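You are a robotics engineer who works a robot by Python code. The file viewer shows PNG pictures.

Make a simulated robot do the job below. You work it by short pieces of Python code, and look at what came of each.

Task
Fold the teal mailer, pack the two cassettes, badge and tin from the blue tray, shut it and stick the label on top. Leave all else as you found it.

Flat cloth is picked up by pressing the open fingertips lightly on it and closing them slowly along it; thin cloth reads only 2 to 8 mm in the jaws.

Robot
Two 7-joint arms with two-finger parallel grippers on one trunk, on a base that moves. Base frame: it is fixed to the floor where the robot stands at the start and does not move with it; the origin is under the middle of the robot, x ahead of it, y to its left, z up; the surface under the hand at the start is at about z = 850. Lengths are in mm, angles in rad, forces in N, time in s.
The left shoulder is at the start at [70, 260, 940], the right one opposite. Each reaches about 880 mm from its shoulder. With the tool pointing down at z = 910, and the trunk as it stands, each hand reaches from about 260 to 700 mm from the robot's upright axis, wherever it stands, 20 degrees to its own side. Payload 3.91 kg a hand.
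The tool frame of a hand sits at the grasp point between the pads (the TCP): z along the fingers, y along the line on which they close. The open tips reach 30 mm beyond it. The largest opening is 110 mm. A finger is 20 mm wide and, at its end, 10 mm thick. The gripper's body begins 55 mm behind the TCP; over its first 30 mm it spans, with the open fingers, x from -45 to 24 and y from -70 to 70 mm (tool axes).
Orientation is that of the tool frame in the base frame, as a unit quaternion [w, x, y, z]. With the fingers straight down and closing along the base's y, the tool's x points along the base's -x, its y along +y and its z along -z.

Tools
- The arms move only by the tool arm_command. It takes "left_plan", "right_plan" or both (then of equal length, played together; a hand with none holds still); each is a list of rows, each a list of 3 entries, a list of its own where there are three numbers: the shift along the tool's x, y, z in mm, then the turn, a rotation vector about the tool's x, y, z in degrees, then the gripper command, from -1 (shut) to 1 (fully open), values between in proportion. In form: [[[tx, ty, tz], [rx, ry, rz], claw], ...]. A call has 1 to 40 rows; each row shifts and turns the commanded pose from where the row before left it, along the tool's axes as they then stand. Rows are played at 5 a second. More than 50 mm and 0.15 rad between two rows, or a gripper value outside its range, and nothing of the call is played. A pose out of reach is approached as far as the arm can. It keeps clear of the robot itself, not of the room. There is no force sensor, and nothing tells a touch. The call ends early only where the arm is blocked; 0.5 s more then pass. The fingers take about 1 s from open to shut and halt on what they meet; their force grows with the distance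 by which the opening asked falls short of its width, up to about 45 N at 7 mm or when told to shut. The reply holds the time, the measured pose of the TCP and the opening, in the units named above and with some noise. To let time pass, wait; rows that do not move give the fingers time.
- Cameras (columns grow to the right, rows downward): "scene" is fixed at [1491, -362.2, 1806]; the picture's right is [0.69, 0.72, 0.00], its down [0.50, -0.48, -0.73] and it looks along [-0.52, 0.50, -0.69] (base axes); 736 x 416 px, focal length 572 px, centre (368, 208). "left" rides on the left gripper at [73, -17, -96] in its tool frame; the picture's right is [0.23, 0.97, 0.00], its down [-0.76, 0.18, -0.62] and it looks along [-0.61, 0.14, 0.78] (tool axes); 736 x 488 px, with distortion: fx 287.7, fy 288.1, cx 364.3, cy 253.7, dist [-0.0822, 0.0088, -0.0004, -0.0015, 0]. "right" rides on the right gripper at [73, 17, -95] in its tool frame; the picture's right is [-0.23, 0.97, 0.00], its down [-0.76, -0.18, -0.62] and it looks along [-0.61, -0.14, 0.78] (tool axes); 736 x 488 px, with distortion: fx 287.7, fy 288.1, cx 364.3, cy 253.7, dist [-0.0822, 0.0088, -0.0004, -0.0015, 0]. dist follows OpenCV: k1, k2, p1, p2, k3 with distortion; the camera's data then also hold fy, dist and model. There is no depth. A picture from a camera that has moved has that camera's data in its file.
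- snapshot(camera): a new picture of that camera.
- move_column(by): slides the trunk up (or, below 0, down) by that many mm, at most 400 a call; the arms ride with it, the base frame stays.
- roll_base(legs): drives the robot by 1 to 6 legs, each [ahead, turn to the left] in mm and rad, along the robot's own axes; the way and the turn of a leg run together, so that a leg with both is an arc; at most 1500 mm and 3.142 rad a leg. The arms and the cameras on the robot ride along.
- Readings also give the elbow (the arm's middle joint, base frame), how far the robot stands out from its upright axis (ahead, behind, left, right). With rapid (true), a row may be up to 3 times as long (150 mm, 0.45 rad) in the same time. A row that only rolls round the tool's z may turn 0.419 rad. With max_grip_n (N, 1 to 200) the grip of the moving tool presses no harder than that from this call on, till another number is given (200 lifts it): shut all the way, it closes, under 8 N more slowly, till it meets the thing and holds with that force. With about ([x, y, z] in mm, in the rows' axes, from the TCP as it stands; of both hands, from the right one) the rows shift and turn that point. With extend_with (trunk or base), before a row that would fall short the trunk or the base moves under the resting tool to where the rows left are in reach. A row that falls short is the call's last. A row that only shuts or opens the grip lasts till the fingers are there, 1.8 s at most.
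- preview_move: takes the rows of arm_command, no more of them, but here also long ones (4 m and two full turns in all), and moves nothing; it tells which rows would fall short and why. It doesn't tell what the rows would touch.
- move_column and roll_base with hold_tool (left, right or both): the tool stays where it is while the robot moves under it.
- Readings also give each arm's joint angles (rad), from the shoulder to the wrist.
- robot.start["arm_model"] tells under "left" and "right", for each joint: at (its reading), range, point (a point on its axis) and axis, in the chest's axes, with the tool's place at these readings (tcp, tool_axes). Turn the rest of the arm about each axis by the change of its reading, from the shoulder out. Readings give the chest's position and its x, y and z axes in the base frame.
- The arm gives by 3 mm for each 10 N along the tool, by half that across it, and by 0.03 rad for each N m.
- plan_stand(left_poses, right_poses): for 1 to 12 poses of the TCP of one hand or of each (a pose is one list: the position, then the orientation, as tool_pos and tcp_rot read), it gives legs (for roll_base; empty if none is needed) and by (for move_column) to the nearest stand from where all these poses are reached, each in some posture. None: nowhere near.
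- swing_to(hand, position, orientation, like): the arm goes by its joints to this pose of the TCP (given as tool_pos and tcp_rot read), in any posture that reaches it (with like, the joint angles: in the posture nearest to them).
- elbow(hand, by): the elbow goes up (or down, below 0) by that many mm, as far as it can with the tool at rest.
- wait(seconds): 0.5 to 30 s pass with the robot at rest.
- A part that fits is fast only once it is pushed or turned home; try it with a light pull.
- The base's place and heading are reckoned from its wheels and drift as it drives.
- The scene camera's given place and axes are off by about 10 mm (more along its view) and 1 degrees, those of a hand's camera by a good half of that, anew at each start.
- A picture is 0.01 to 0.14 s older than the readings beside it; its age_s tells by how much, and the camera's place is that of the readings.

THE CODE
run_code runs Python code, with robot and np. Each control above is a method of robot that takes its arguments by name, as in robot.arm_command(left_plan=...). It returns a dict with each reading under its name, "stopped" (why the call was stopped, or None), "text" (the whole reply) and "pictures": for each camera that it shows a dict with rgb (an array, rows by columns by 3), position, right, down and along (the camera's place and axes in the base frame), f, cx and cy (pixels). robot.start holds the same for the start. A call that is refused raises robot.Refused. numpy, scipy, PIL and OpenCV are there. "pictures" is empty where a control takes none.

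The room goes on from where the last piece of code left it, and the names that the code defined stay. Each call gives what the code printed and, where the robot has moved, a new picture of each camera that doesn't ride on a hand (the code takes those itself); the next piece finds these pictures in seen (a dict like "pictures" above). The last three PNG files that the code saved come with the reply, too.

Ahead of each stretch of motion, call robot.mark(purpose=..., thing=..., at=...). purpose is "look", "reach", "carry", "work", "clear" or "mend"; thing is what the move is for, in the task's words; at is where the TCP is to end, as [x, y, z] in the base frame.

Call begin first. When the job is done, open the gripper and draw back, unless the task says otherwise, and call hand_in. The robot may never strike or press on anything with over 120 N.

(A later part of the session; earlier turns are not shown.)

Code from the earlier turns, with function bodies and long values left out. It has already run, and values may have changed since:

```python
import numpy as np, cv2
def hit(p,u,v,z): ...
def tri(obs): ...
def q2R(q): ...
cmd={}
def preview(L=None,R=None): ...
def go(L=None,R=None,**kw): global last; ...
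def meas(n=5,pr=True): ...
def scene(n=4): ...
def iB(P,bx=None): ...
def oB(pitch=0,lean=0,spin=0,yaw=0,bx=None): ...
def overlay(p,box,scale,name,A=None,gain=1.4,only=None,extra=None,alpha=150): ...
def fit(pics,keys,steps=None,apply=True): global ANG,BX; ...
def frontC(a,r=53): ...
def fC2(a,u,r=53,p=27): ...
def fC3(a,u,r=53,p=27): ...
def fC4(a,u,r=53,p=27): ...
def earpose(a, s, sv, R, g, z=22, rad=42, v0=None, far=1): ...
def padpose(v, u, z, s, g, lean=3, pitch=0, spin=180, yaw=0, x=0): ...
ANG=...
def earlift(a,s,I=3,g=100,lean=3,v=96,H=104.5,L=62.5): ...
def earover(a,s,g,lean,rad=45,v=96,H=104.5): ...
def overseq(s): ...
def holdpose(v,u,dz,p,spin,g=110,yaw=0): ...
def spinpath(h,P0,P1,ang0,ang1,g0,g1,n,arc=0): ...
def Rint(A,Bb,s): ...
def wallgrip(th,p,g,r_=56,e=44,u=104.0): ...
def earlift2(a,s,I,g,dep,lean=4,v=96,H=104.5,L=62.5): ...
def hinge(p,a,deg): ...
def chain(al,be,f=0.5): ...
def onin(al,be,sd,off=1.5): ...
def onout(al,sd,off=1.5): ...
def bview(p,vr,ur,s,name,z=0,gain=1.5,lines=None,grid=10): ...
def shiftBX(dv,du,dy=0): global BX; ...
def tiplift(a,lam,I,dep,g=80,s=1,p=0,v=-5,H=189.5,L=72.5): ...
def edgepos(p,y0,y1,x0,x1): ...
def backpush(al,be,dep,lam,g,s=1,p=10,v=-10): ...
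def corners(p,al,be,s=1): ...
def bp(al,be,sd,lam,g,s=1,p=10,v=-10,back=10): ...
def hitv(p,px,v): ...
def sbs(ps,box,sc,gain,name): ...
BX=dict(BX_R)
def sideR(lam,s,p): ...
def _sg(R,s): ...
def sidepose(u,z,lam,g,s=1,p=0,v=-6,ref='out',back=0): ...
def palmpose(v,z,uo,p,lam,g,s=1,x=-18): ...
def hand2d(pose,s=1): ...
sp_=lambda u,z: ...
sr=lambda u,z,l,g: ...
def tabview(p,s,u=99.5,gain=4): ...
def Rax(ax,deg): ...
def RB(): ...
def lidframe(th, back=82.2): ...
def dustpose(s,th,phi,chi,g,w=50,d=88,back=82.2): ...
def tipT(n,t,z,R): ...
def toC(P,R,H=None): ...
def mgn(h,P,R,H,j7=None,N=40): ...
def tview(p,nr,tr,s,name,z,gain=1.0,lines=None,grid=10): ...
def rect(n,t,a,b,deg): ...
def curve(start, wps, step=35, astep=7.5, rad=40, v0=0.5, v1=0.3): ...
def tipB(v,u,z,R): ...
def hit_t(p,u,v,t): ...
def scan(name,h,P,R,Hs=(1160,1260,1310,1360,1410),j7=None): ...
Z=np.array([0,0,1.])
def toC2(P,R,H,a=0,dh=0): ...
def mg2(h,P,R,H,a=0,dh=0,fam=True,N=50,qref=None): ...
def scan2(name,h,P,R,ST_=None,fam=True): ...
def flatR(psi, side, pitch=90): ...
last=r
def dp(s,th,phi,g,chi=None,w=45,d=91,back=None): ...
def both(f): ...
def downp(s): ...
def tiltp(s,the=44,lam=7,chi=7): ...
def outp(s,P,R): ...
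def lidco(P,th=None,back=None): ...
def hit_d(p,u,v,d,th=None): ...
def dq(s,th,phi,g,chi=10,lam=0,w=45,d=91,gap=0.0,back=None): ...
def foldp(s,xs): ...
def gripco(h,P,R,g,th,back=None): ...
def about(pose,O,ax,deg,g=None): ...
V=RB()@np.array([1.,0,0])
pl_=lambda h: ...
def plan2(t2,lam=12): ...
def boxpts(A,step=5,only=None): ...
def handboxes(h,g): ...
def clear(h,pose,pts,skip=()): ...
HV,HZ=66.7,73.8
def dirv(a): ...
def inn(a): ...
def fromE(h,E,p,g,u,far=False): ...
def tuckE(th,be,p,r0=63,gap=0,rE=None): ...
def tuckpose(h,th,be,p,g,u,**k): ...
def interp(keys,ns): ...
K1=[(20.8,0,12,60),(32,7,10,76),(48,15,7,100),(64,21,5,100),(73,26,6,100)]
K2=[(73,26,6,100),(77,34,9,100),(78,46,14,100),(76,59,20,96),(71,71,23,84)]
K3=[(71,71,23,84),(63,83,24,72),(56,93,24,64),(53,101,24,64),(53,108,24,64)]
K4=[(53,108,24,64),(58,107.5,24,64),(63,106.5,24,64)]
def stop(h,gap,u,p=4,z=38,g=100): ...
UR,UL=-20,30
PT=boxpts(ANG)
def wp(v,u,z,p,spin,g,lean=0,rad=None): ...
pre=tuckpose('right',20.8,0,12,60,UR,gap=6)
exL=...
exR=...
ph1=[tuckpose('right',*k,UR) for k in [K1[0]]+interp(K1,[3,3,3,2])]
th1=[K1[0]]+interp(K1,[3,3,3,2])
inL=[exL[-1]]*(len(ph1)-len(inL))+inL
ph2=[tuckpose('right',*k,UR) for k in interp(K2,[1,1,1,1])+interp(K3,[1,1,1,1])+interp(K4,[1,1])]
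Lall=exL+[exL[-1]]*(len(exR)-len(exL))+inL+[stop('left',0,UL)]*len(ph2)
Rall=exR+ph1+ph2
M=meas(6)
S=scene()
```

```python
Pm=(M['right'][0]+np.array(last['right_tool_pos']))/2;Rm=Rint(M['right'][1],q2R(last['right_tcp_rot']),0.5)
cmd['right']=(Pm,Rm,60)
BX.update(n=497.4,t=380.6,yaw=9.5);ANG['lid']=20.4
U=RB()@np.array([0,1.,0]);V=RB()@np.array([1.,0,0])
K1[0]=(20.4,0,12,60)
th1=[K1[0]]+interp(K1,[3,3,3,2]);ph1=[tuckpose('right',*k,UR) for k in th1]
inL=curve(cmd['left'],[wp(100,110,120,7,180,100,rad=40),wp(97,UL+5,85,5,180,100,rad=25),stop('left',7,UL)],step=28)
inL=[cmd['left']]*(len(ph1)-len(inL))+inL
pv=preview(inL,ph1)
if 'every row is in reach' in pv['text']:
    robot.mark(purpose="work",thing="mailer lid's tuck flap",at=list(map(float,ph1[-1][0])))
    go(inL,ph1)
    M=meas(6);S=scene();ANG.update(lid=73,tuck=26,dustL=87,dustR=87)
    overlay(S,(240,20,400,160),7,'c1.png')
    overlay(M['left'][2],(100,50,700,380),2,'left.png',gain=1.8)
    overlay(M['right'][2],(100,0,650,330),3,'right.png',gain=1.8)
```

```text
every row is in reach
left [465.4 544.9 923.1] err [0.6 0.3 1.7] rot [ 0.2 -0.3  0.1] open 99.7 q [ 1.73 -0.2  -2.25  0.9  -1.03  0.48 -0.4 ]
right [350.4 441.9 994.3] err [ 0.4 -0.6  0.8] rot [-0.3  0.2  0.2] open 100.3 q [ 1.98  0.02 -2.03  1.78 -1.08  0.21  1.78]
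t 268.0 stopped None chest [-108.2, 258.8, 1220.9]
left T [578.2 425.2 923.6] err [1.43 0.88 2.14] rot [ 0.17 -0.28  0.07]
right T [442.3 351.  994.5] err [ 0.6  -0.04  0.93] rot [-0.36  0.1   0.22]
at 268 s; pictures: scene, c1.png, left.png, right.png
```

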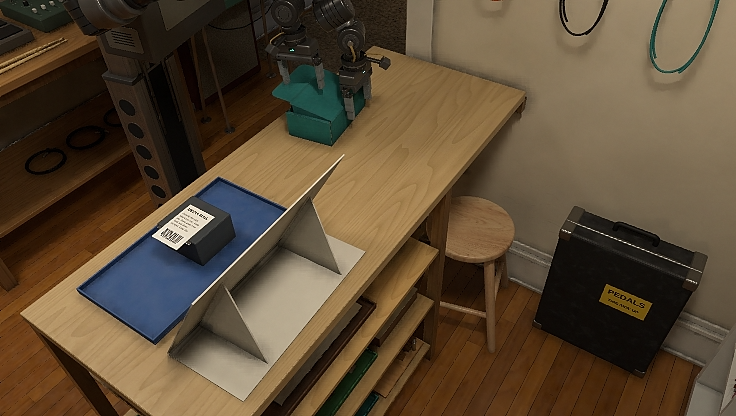

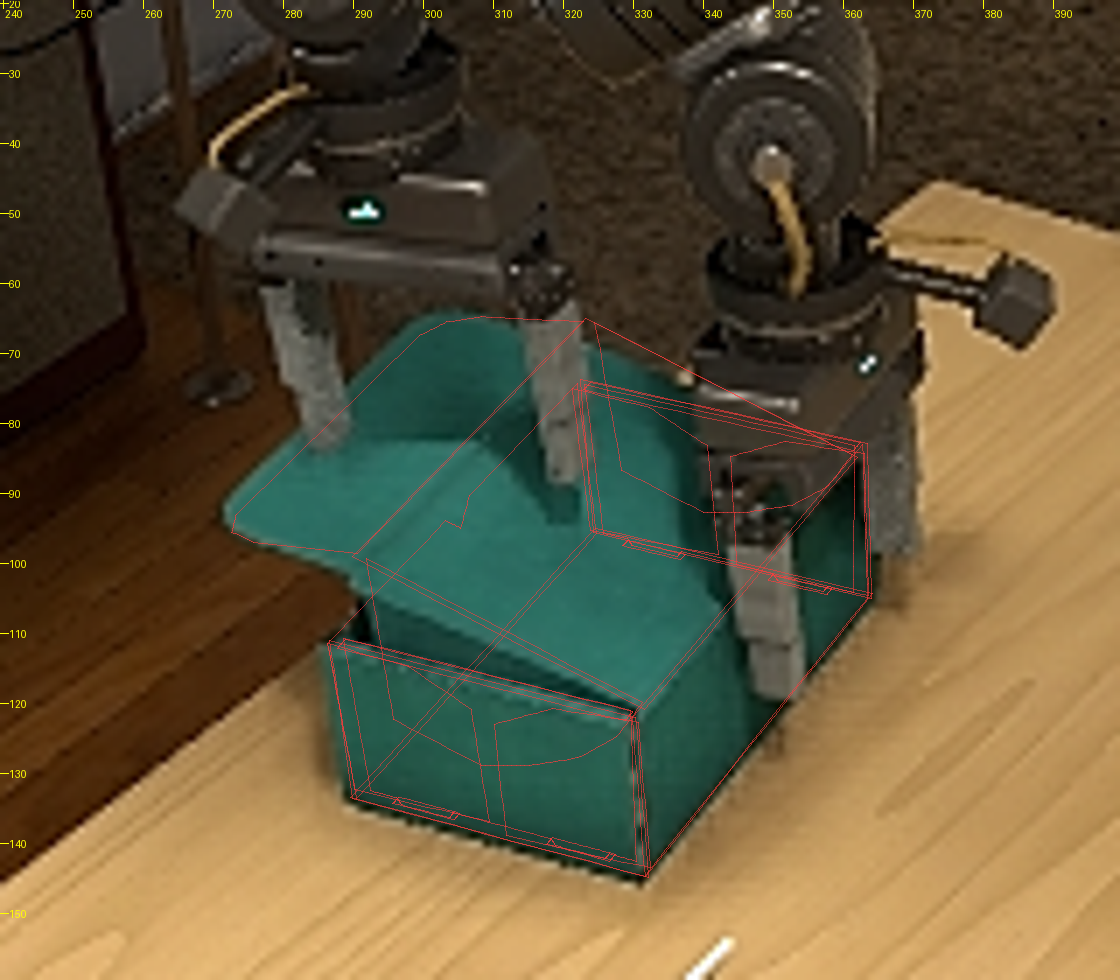

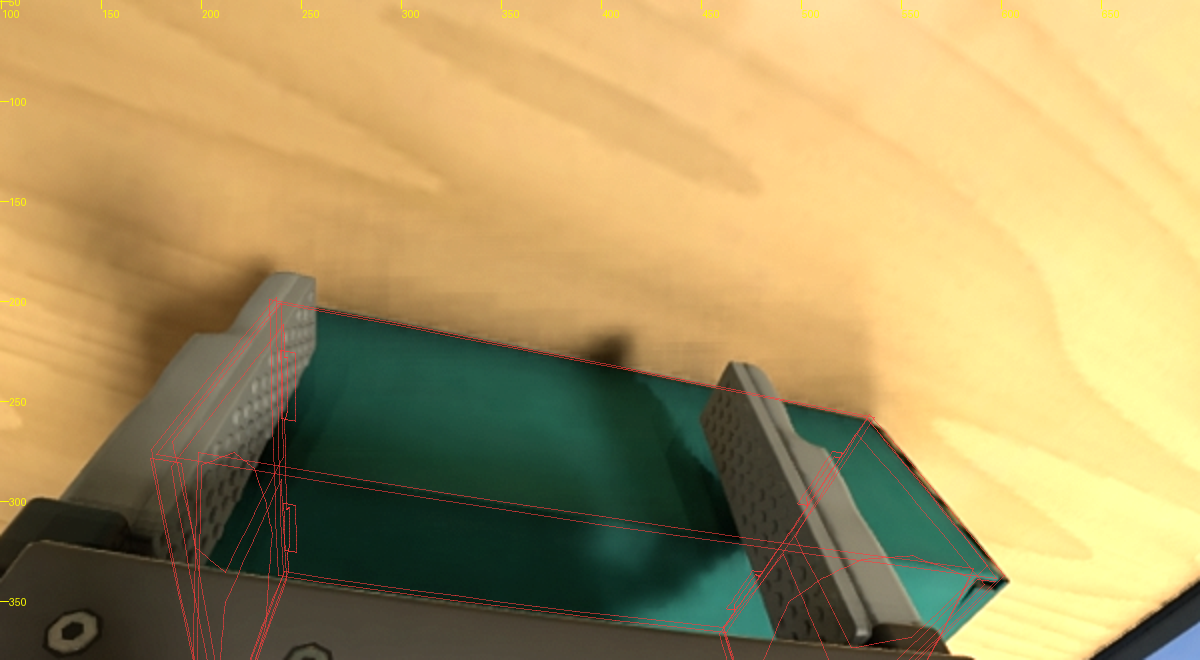

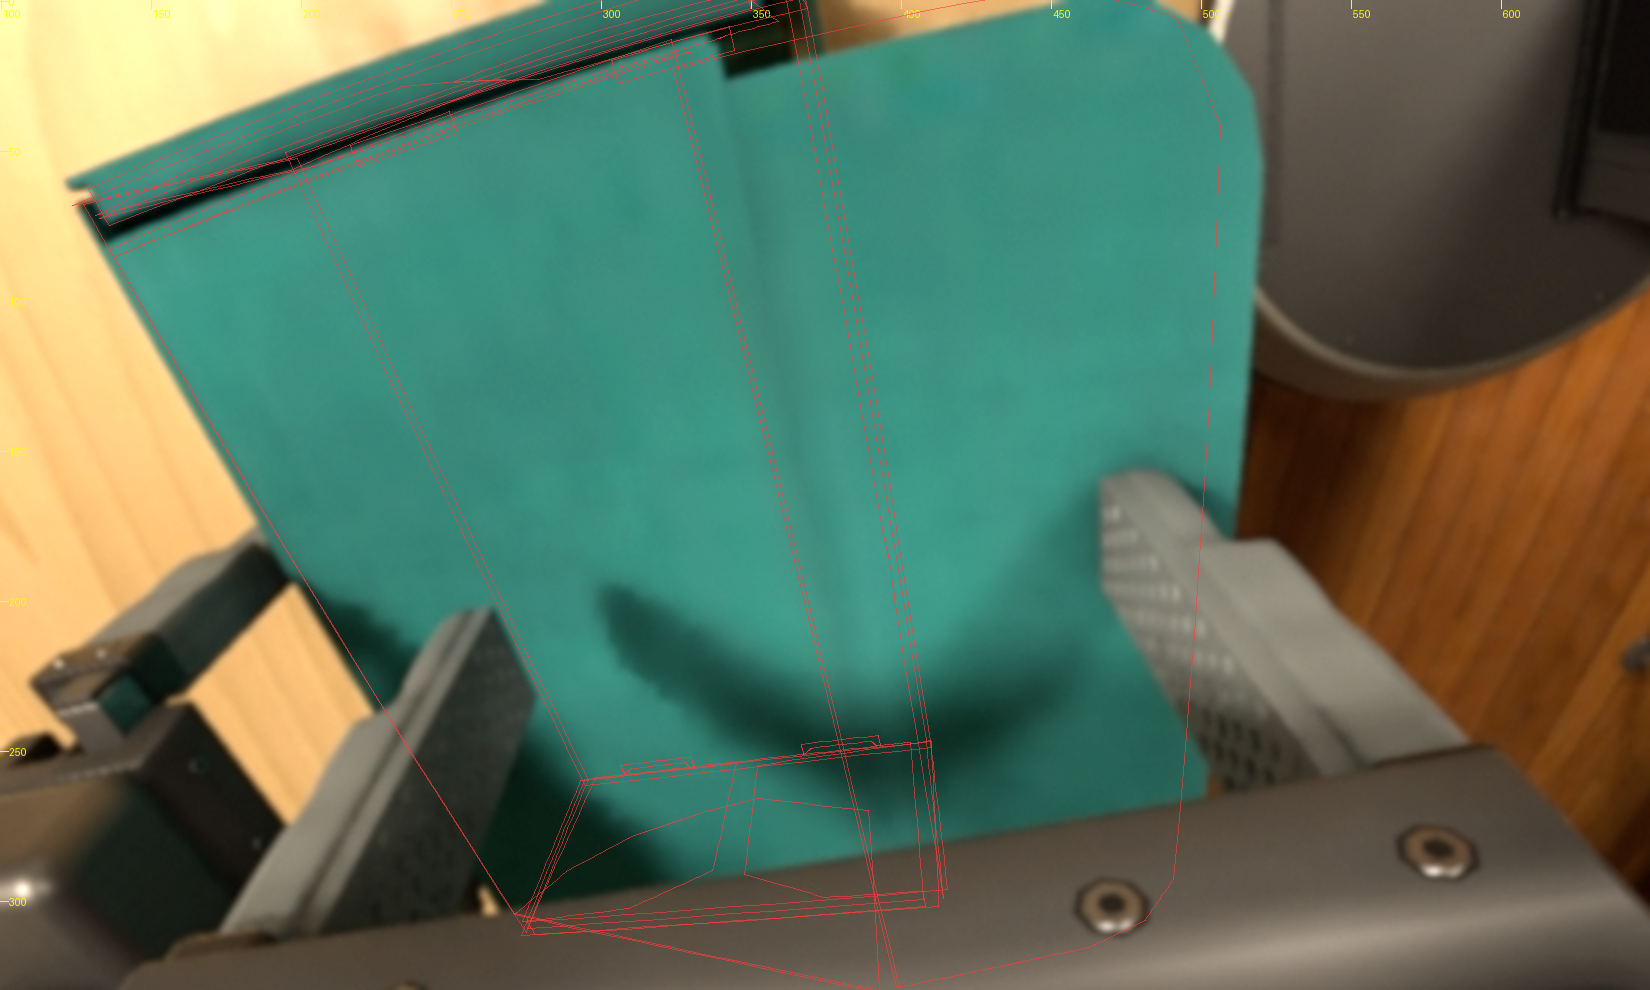

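```python
ANG.update(lid=78,tuck=10)
fit([S,M['right'][2]],['lid','tuck'])
pR=M['right'][2]
# tuck crease's right end and tip edge, from the right hand's picture
def hit_u(p,px,py,u):
    a=iB(p['position']);b=iB(hit(p,px,py,860));s=(u-a[1])/(b[1]-a[1]);return (a+(b-a)*s).round(1)
print(iB(pR['position']))
for nm,a,b in (('lid corner R',(337,11),(289.3,102)),('tuck corner',(519,52),(272,92))):
    X=tri([(pR,*a),(S,*b)]);print(nm,X, iB(X[0] if isinstance(X,tuple) else X).round(1))
overlay(S,(250,50,380,160),9,'c1.png')
overlay(M['right'][2],(100,0,650,330),3,'right.png',gain=1.8)
E=iB(M['right'][0]+M['right'][1]@[0,50,30]);print('E',E)
K=np.array([HV,HZ])+129*dirv(ANG['lid']);print('K',K,'r',np.linalg.norm(E[[0,2]]-K))
```

```text
{'lid': np.float64(78.6), 'tuck': np.float64(3.9)}
[-82.47542099 -88.42711596 239.89424761]
lid corner R (array([379.08844848, 371.34498305, 953.29705135]), [array([-0.3,  0.4]), array([-0.1,  0. ])]) [-60.4 -96.9  99.8]
tuck corner (array([303.60042856, 369.46880387, 951.5733036 ]), [array([ 1.6, -1. ]), array([0.2, 0. ])]) [-130.8  -69.5   98.1]
E [-105.9110969   -20.51594732  106.02020449]
K [-59.75194333  99.31286003] r 46.6439270173495
at 268 s; pictures: c1.png, right.png
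```

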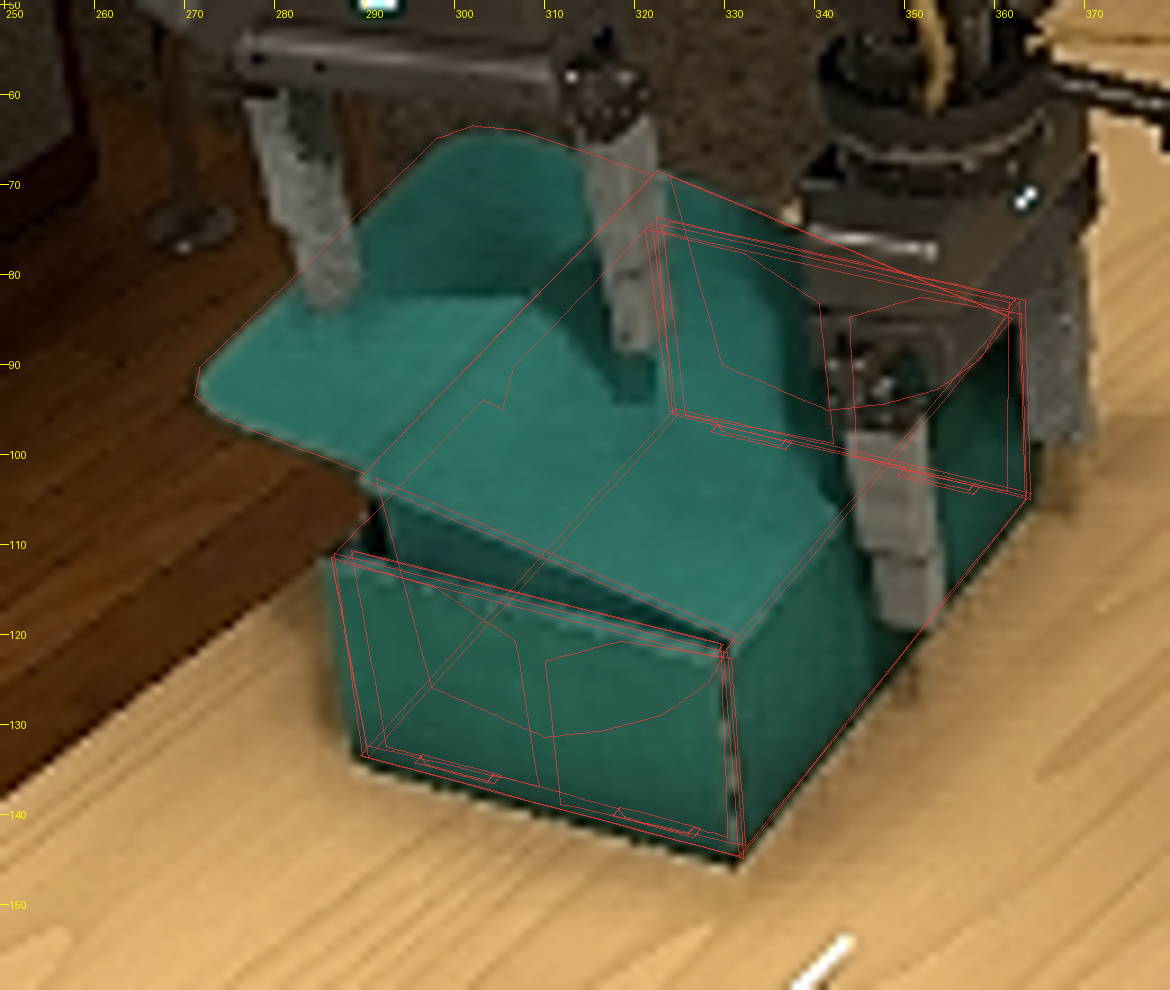

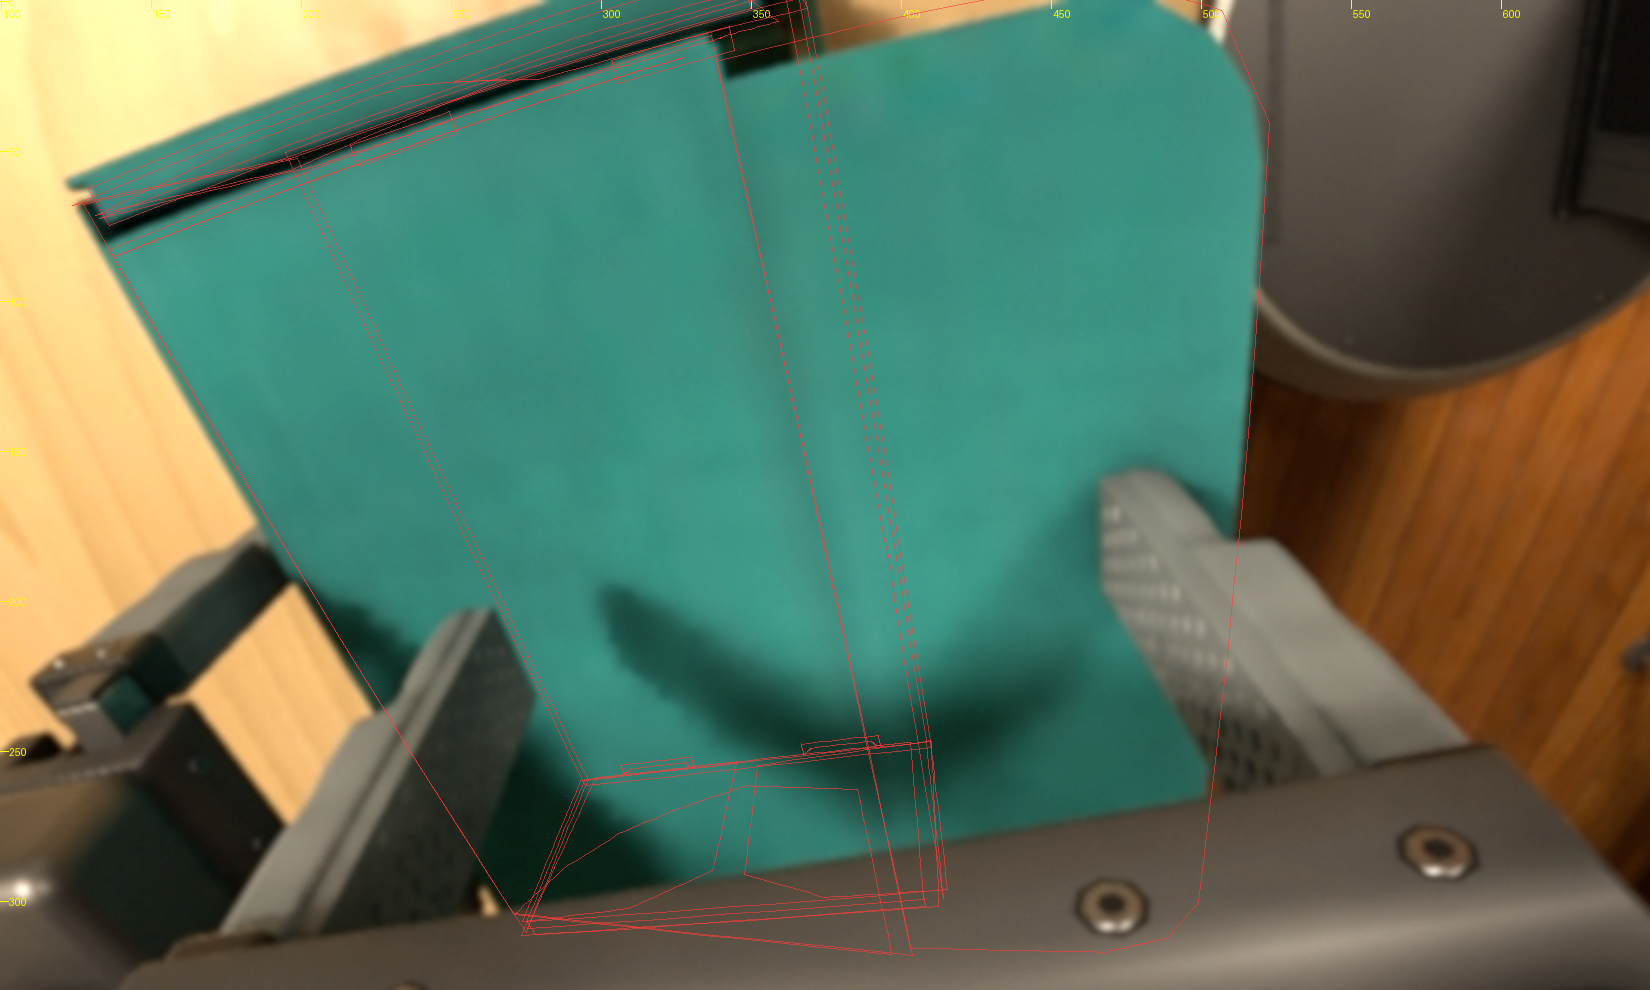

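```python
from scipy.optimize import brentq
FUL=np.array([-68.8,72.6])
def thful(be,c=0):
    f=lambda th:(FUL-(np.array([HV,HZ])+129*dirv(th)))@inn(th+be)-1.3-c
    ths=np.arange(91,45,-0.5);v=[f(t) for t in ths]
    for i in range(len(ths)-1):
        if v[i]<0<=v[i+1]: return brentq(f,ths[i],ths[i+1])
print([(b,round(thful(b),1),round(thful(b,3),1)) for b in (5,10,20,30,40,50,60,70,75,80,85,90,95,100)])
def tp(th,be,p,g,r=48):
    K=np.array([HV,HZ])+129*dirv(th);ps=th+be
    lift=0 if ps-p>=90 else 5*np.sin(np.radians(90-ps+p))
    return fromE('right',K+dirv(ps)*r-inn(ps)*(1.3+lift),p,g,UR)
KA=[(82.5,6,7,100,47),(86.5,7.5,9,100,47),(thful(11),11,11,100,47.5)]+[(thful(b),b,p,100,48) for b,p in((19,14),(28,18),(37,21),(46,24),(55,26),(63,27))]+[(thful(70,1),70,27,100,48),(thful(76,2),76,26,100,48)]
for k in KA:
    po=tp(*k);PTk=boxpts(dict(ANG,lid=k[0],tuck=k[1]),6)
    print(np.round(k,1),'E',iB(po[0]+po[1]@[0,k[3]/2,30]).round(0),'far',clear('right',po,PTk,skip=('f+','f+u')),'wall',clear('right',po,boxpts(ANG,6,('front',))))
a=[stop('left',3,UL),stop('left',-1.5,UL)];b=[tp(*k) for k in KA]
pv=preview(a,b)
```

```text
[(5, 89.7, 88.4), (10, 89.5, 88.2), (20, 88.9, 87.6), (30, 88.3, 86.9), (40, 87.5, 86.0), (50, 86.5, 84.7), (60, 85.1, 82.9), (70, 82.8, 80.1), (75, 81.0, 78.1), (80, 78.6, 75.4), (85, 75.4, 71.9), (90, 71.0, 67.5), (95, 65.4, 61.9), (100, 58.6, 55.4)]
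[ 82.5   6.    7.  100.   47. ] E [-108.  -20.   94.] far (23.7, 'f-', 'lid') wall (45.1, 'f+', 'front')
[ 86.5   7.5   9.  100.   47. ] E [-109.  -20.   80.] far (18.7, 'f-', 'lid') wall (41.3, 'f+', 'front')
[ 89.4  11.   11.  100.   47.5] E [-109.  -20.   68.] far (13.8, 'f-', 'lid') wall (40.9, 'f+', 'front')
[ 89.  19.  14. 100.  48.] E [-108.  -20.   62.] far (13.0, 'f-', 'lid') wall (40.2, 'f+', 'front')
[ 88.4  28.   18.  100.   48. ] E [-106.  -20.   57.] far (13.6, 'f-', 'lid') wall (37.9, 'f+', 'front')
[ 87.8  37.   21.  100.   48. ] E [-102.  -20.   52.] far (13.2, 'f-', 'lid') wall (34.7, 'f+', 'front')
[ 87.  46.  24. 100.  48.] E [-98. -20.  49.] far (13.5, 'f-', 'lid') wall (30.7, 'f+', 'front')
[ 85.9  55.   26.  100.   48. ] E [-93. -20.  47.] far (13.1, 'f-', 'lid') wall (25.9, 'f+', 'front')
[ 84.5  63.   27.  100.   48. ] E [-89. -20.  46.] far (13.1, 'f-', 'lid') wall (21.2, 'f+', 'front')
[ 81.9  70.   27.  100.   48. ] E [-85. -20.  50.] far (14.4, 'f-', 'lid') wall (17.3, 'f+', 'front')
[ 78.6  76.   26.  100.   48. ] E [-82. -20.  57.] far (16.2, 'f-', 'lid') wall (13.8, 'f+', 'front')
every row is in reach
at 268 s; pictures: scene
```

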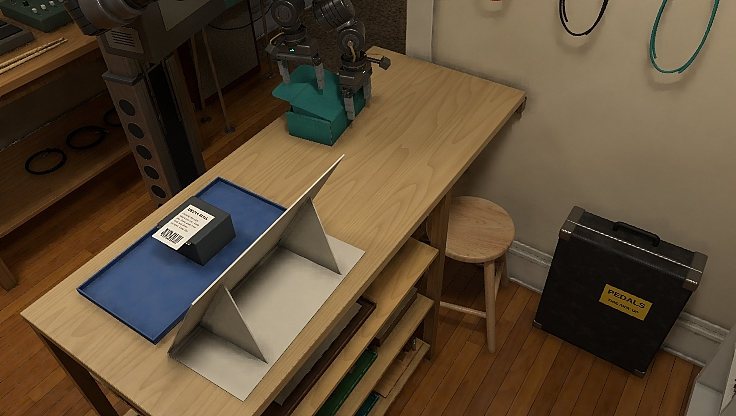

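```python
KA=[(82.5,6,5,100,46.5),(86.5,7.5,5,100,46),(thful(10),10,7,100,45)]+[(thful(b),b,p,100,r) for b,p,r in((16,9,43.5),(23,11,42.5),(31,14,42),(39,16,42),(47,18,42))]
for k in KA:
    po=tp(*k);print(np.round(k,1),clear('right',po,boxpts(dict(ANG,lid=k[0],tuck=k[1]),6),skip=('f+','f+u')))
a=[stop('left',3,UL),stop('left',-1.5,UL)];b=[tp(*k) for k in KA]
robot.mark(purpose="work",thing="mailer lid's tuck flap",at=list(map(float,b[-1][0])))
go(a,b)
M=meas(6);S=scene();ANG.update(lid=KA[-1][0],tuck=KA[-1][1])
overlay(S,(250,50,380,160),9,'c1.png')
overlay(M['left'][2],(100,50,700,380),2,'left.png',gain=1.8)
overlay(M['right'][2],(100,0,650,330),3,'right.png',gain=1.8)
```

```text
[ 82.5   6.    5.  100.   46.5] (20.1, 'f-', 'lid')
[ 86.5   7.5   5.  100.   46. ] (11.8, 'f-', 'lid')
[ 89.5  10.    7.  100.   45. ] (8.3, 'f-', 'lid')
[ 89.2  16.    9.  100.   43.5] (7.9, 'f-', 'lid')
[ 88.8  23.   11.  100.   42.5] (7.4, 'f-', 'lid')
[ 88.2  31.   14.  100.   42. ] (8.5, 'f-', 'lid')
[ 87.6  39.   16.  100.   42. ] (7.8, 'f-', 'lid')
[ 86.9  47.   18.  100.   42. ] (7.7, 'f-', 'lid')
left [459.2 542.8 924.3] err [2.3 1.4 2.9] rot [ 0.3 -0.4  0.4] open 99.7 q [ 1.73 -0.18 -2.2   0.95 -1.07  0.42 -0.4 ]
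right [351.6 443.5 950.3] err [-2.9 -0.8  0.2] rot [-0.6  0.7  0.4] open 100.9 q [ 1.92 -0.03 -2.1   1.88 -1.07 -0.11  1.91]
t 270.0 stopped None chest [-108.2, 258.9, 1219.6]
left T [569.6 425.  923.4] err [1.25 2.07 1.94] rot [ 0.25 -0.53  0.39]
right T [443.8 351.2 949.8] err [-2.7  -0.64 -0.34] rot [-0.42  0.72  0.38]
at 270 s; pictures: scene, c1.png, left.png, right.png
```

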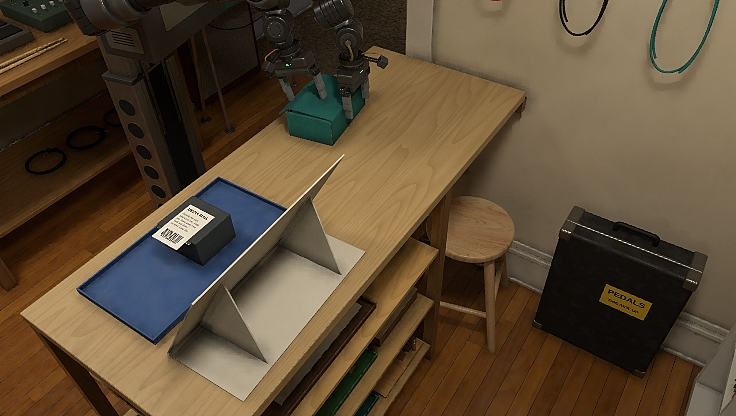

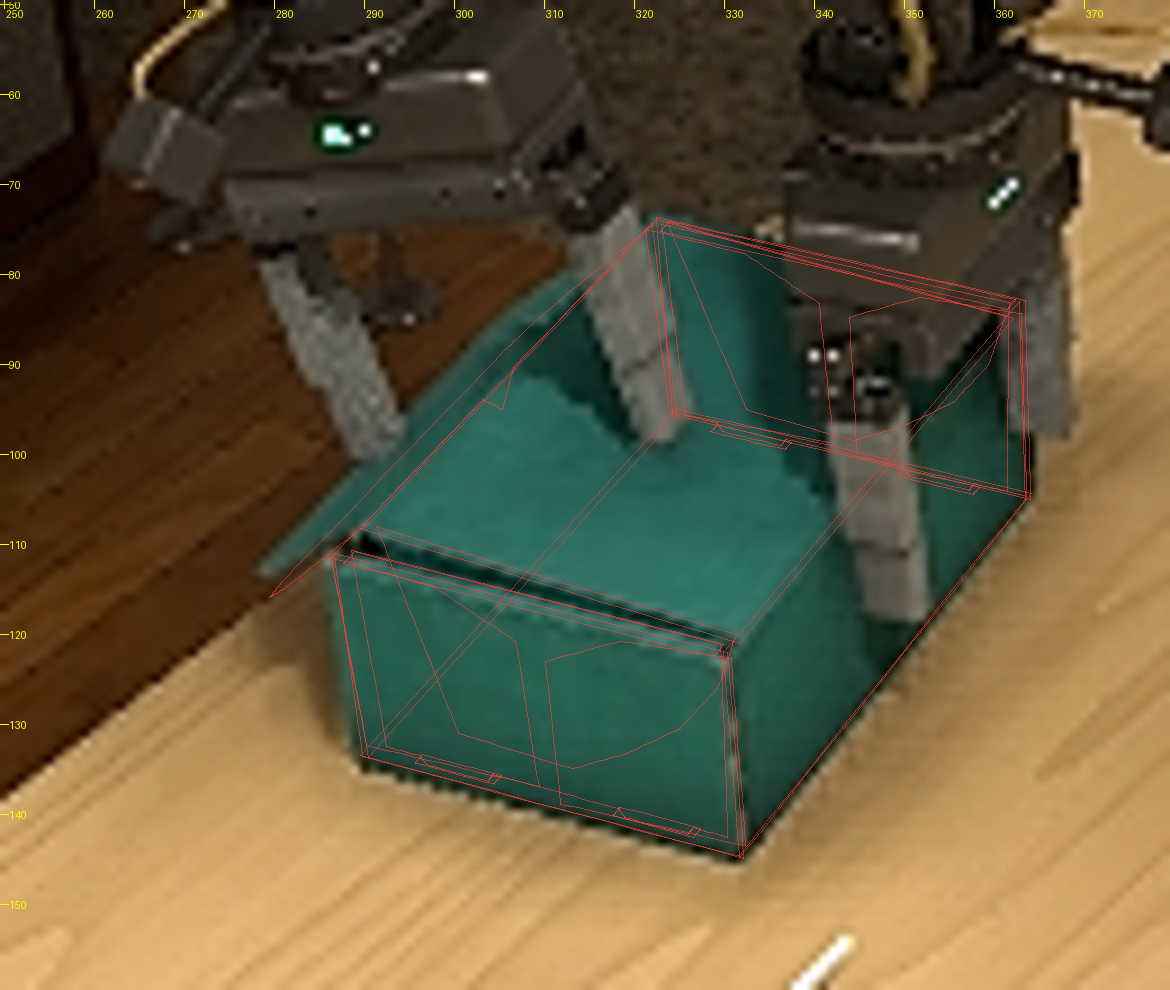

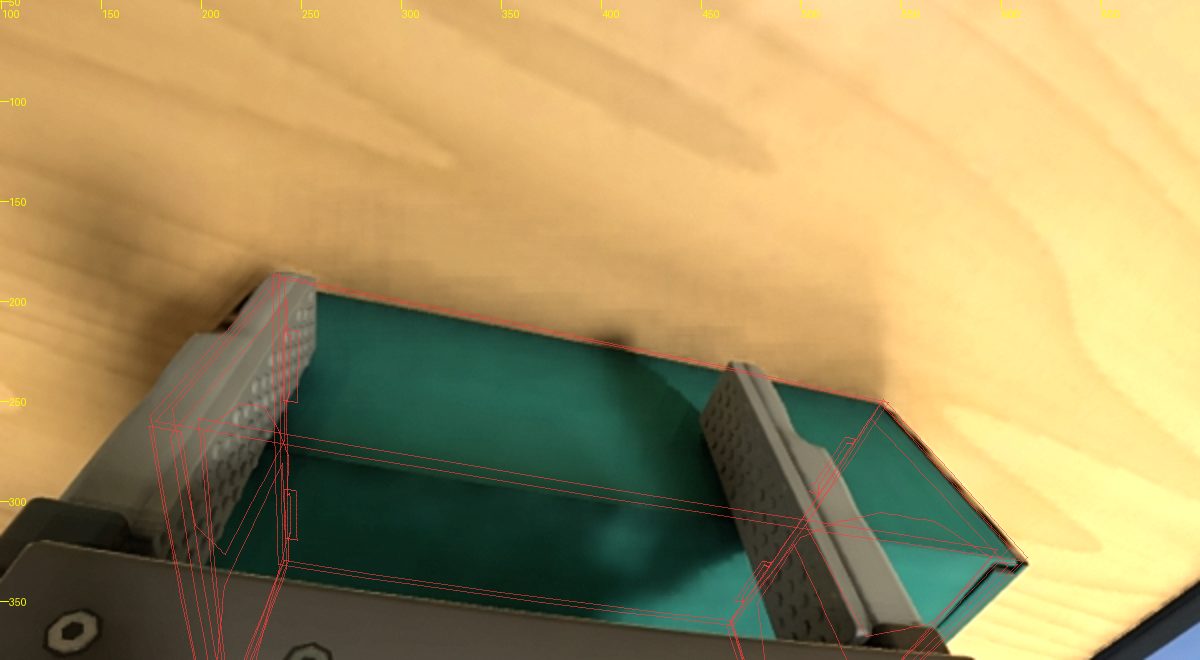

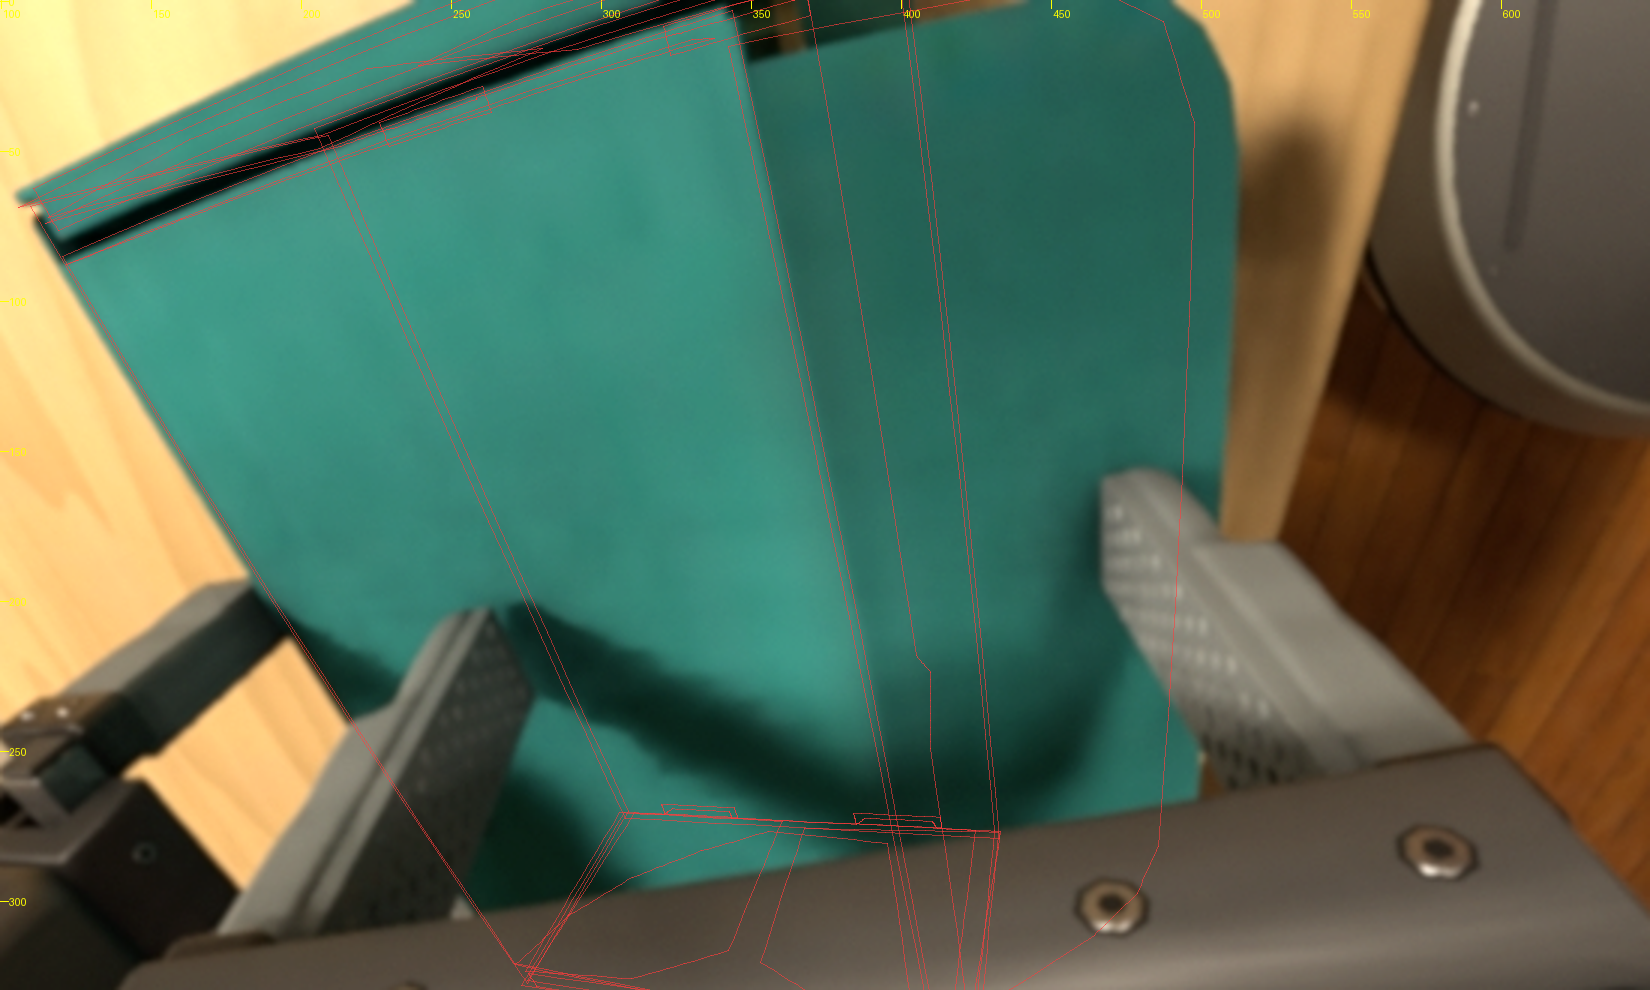

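```python
fit([S,M['right'][2]],['lid','tuck'])
def Estate(g):
    E=iB(M['right'][0]+M['right'][1]@[0,g/2,30]);K=np.array([HV,HZ])+129*dirv(ANG['lid']);d=E[[0,2]]-K
    Ec=iB(cmd['right'][0]+cmd['right'][1]@[0,cmd['right'][2]/2,30])
    print('E',E.round(1),'err',(E-Ec).round(1),'r',round(np.linalg.norm(d),1),'beta by finger',round(np.degrees(np.arctan2(-d[0],d[1]))%360+1.7-ANG['lid'],1))
Estate(last['right_opening'])
OFF=V*2.5
def tpo(*k,off=None): P,R,g=tp(*k);return (P+(OFF if off is None else off),R,g)
KB=[(thful(b,c),b,p,100,r) for b,c,p,r in((52,0,19,43),(59,0,20,43),(66,0.5,21,43),(72,1,21,43),(77,1.5,20,43),(81,2,19,43))]
for k in KB:
    po=tp(*k);print(np.round(k,1),iB(po[0]+po[1]@[0,50,30]).round(0),clear('right',po,boxpts(dict(ANG,lid=k[0],tuck=k[1]),6),skip=('f+','f+u')))
b=[tpo(*k) for k in KB];pv=preview(R=b)
```

```text
{'lid': np.float64(86.1), 'tuck': np.float64(40.7)}
E [-97.1 -20.7  52.7] err [-3.8 -0.7  0.1] r 46.0 beta by finger 45.9
[ 86.3  52.   19.  100.   43. ] [-92. -20.  51.] (7.2, 'f-', 'lid')
[ 85.3  59.   20.  100.   43. ] [-88. -20.  50.] (7.3, 'f-', 'lid')
[ 83.4  66.   21.  100.   43. ] [-84. -20.  52.] (9.1, 'f-', 'lid')
[ 81.2  72.   21.  100.   43. ] [-81. -20.  56.] (11.1, 'f-', 'lid')
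[ 78.6  77.   20.  100.   43. ] [-79. -20.  61.] (12.0, 'f-', 'lid')
[ 75.8  81.   19.  100.   43. ] [-76. -20.  66.] (13.9, 'f-', 'lid')
every row is in reach
at 270 s; pictures: scene
```

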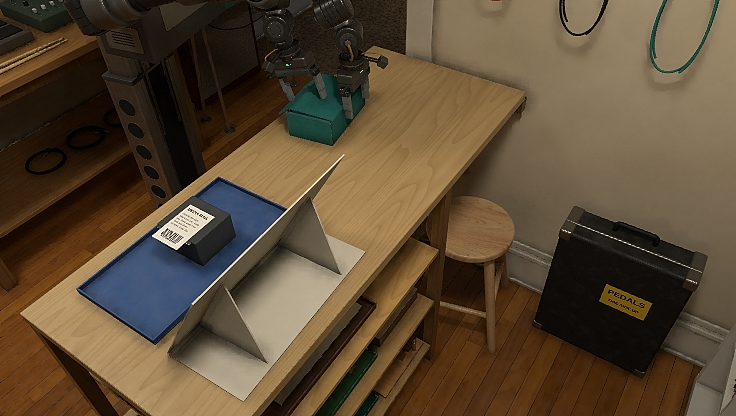

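```python
robot.mark(purpose="work",thing="mailer lid's tuck flap",at=list(map(float,b[-1][0])))
go(R=b)
M=meas(6);S=scene();ANG.update(lid=KB[-1][0],tuck=KB[-1][1])
fit([S,M['right'][2]],['lid']);Estate(last['right_opening'])
overlay(S,(250,50,380,160),9,'c1.png')
overlay(M['left'][2],(100,50,700,380),2,'left.png',gain=1.8)
overlay(M['right'][2],(100,0,650,330),3,'right.png',gain=1.8)
```

```text
left [458.4 544.3 923.5] err [1.5 2.9 2.1] rot [ 0.  -0.2  0.6] open 99.7 q [ 1.72 -0.18 -2.2   0.94 -1.07  0.43 -0.4 ]
right [370.8 449.3 963.7] err [-0.7 -2.2 -0.8] rot [-0.6  0.7  0.2] open 101.0 q [ 1.94 -0.02 -2.09  1.84 -1.07 -0.08  1.86]
t 271.5 stopped None chest [-107.7, 258.8, 1219.7]
left T [572.2 426.  922.9] err [3.83 3.07 1.44] rot [-0.07 -0.21  0.54]
right T [461.6 352.6 963.7] err [-3.11 -2.25 -0.73] rot [-0.53  0.92  0.03]
{'lid': np.float64(64.9)}
E [-78.7 -22.   66.1] err [-4.7 -2.  -0.2] r 68.6 beta by finger 92.2
at 272 s; pictures: scene, c1.png, left.png, right.png
```

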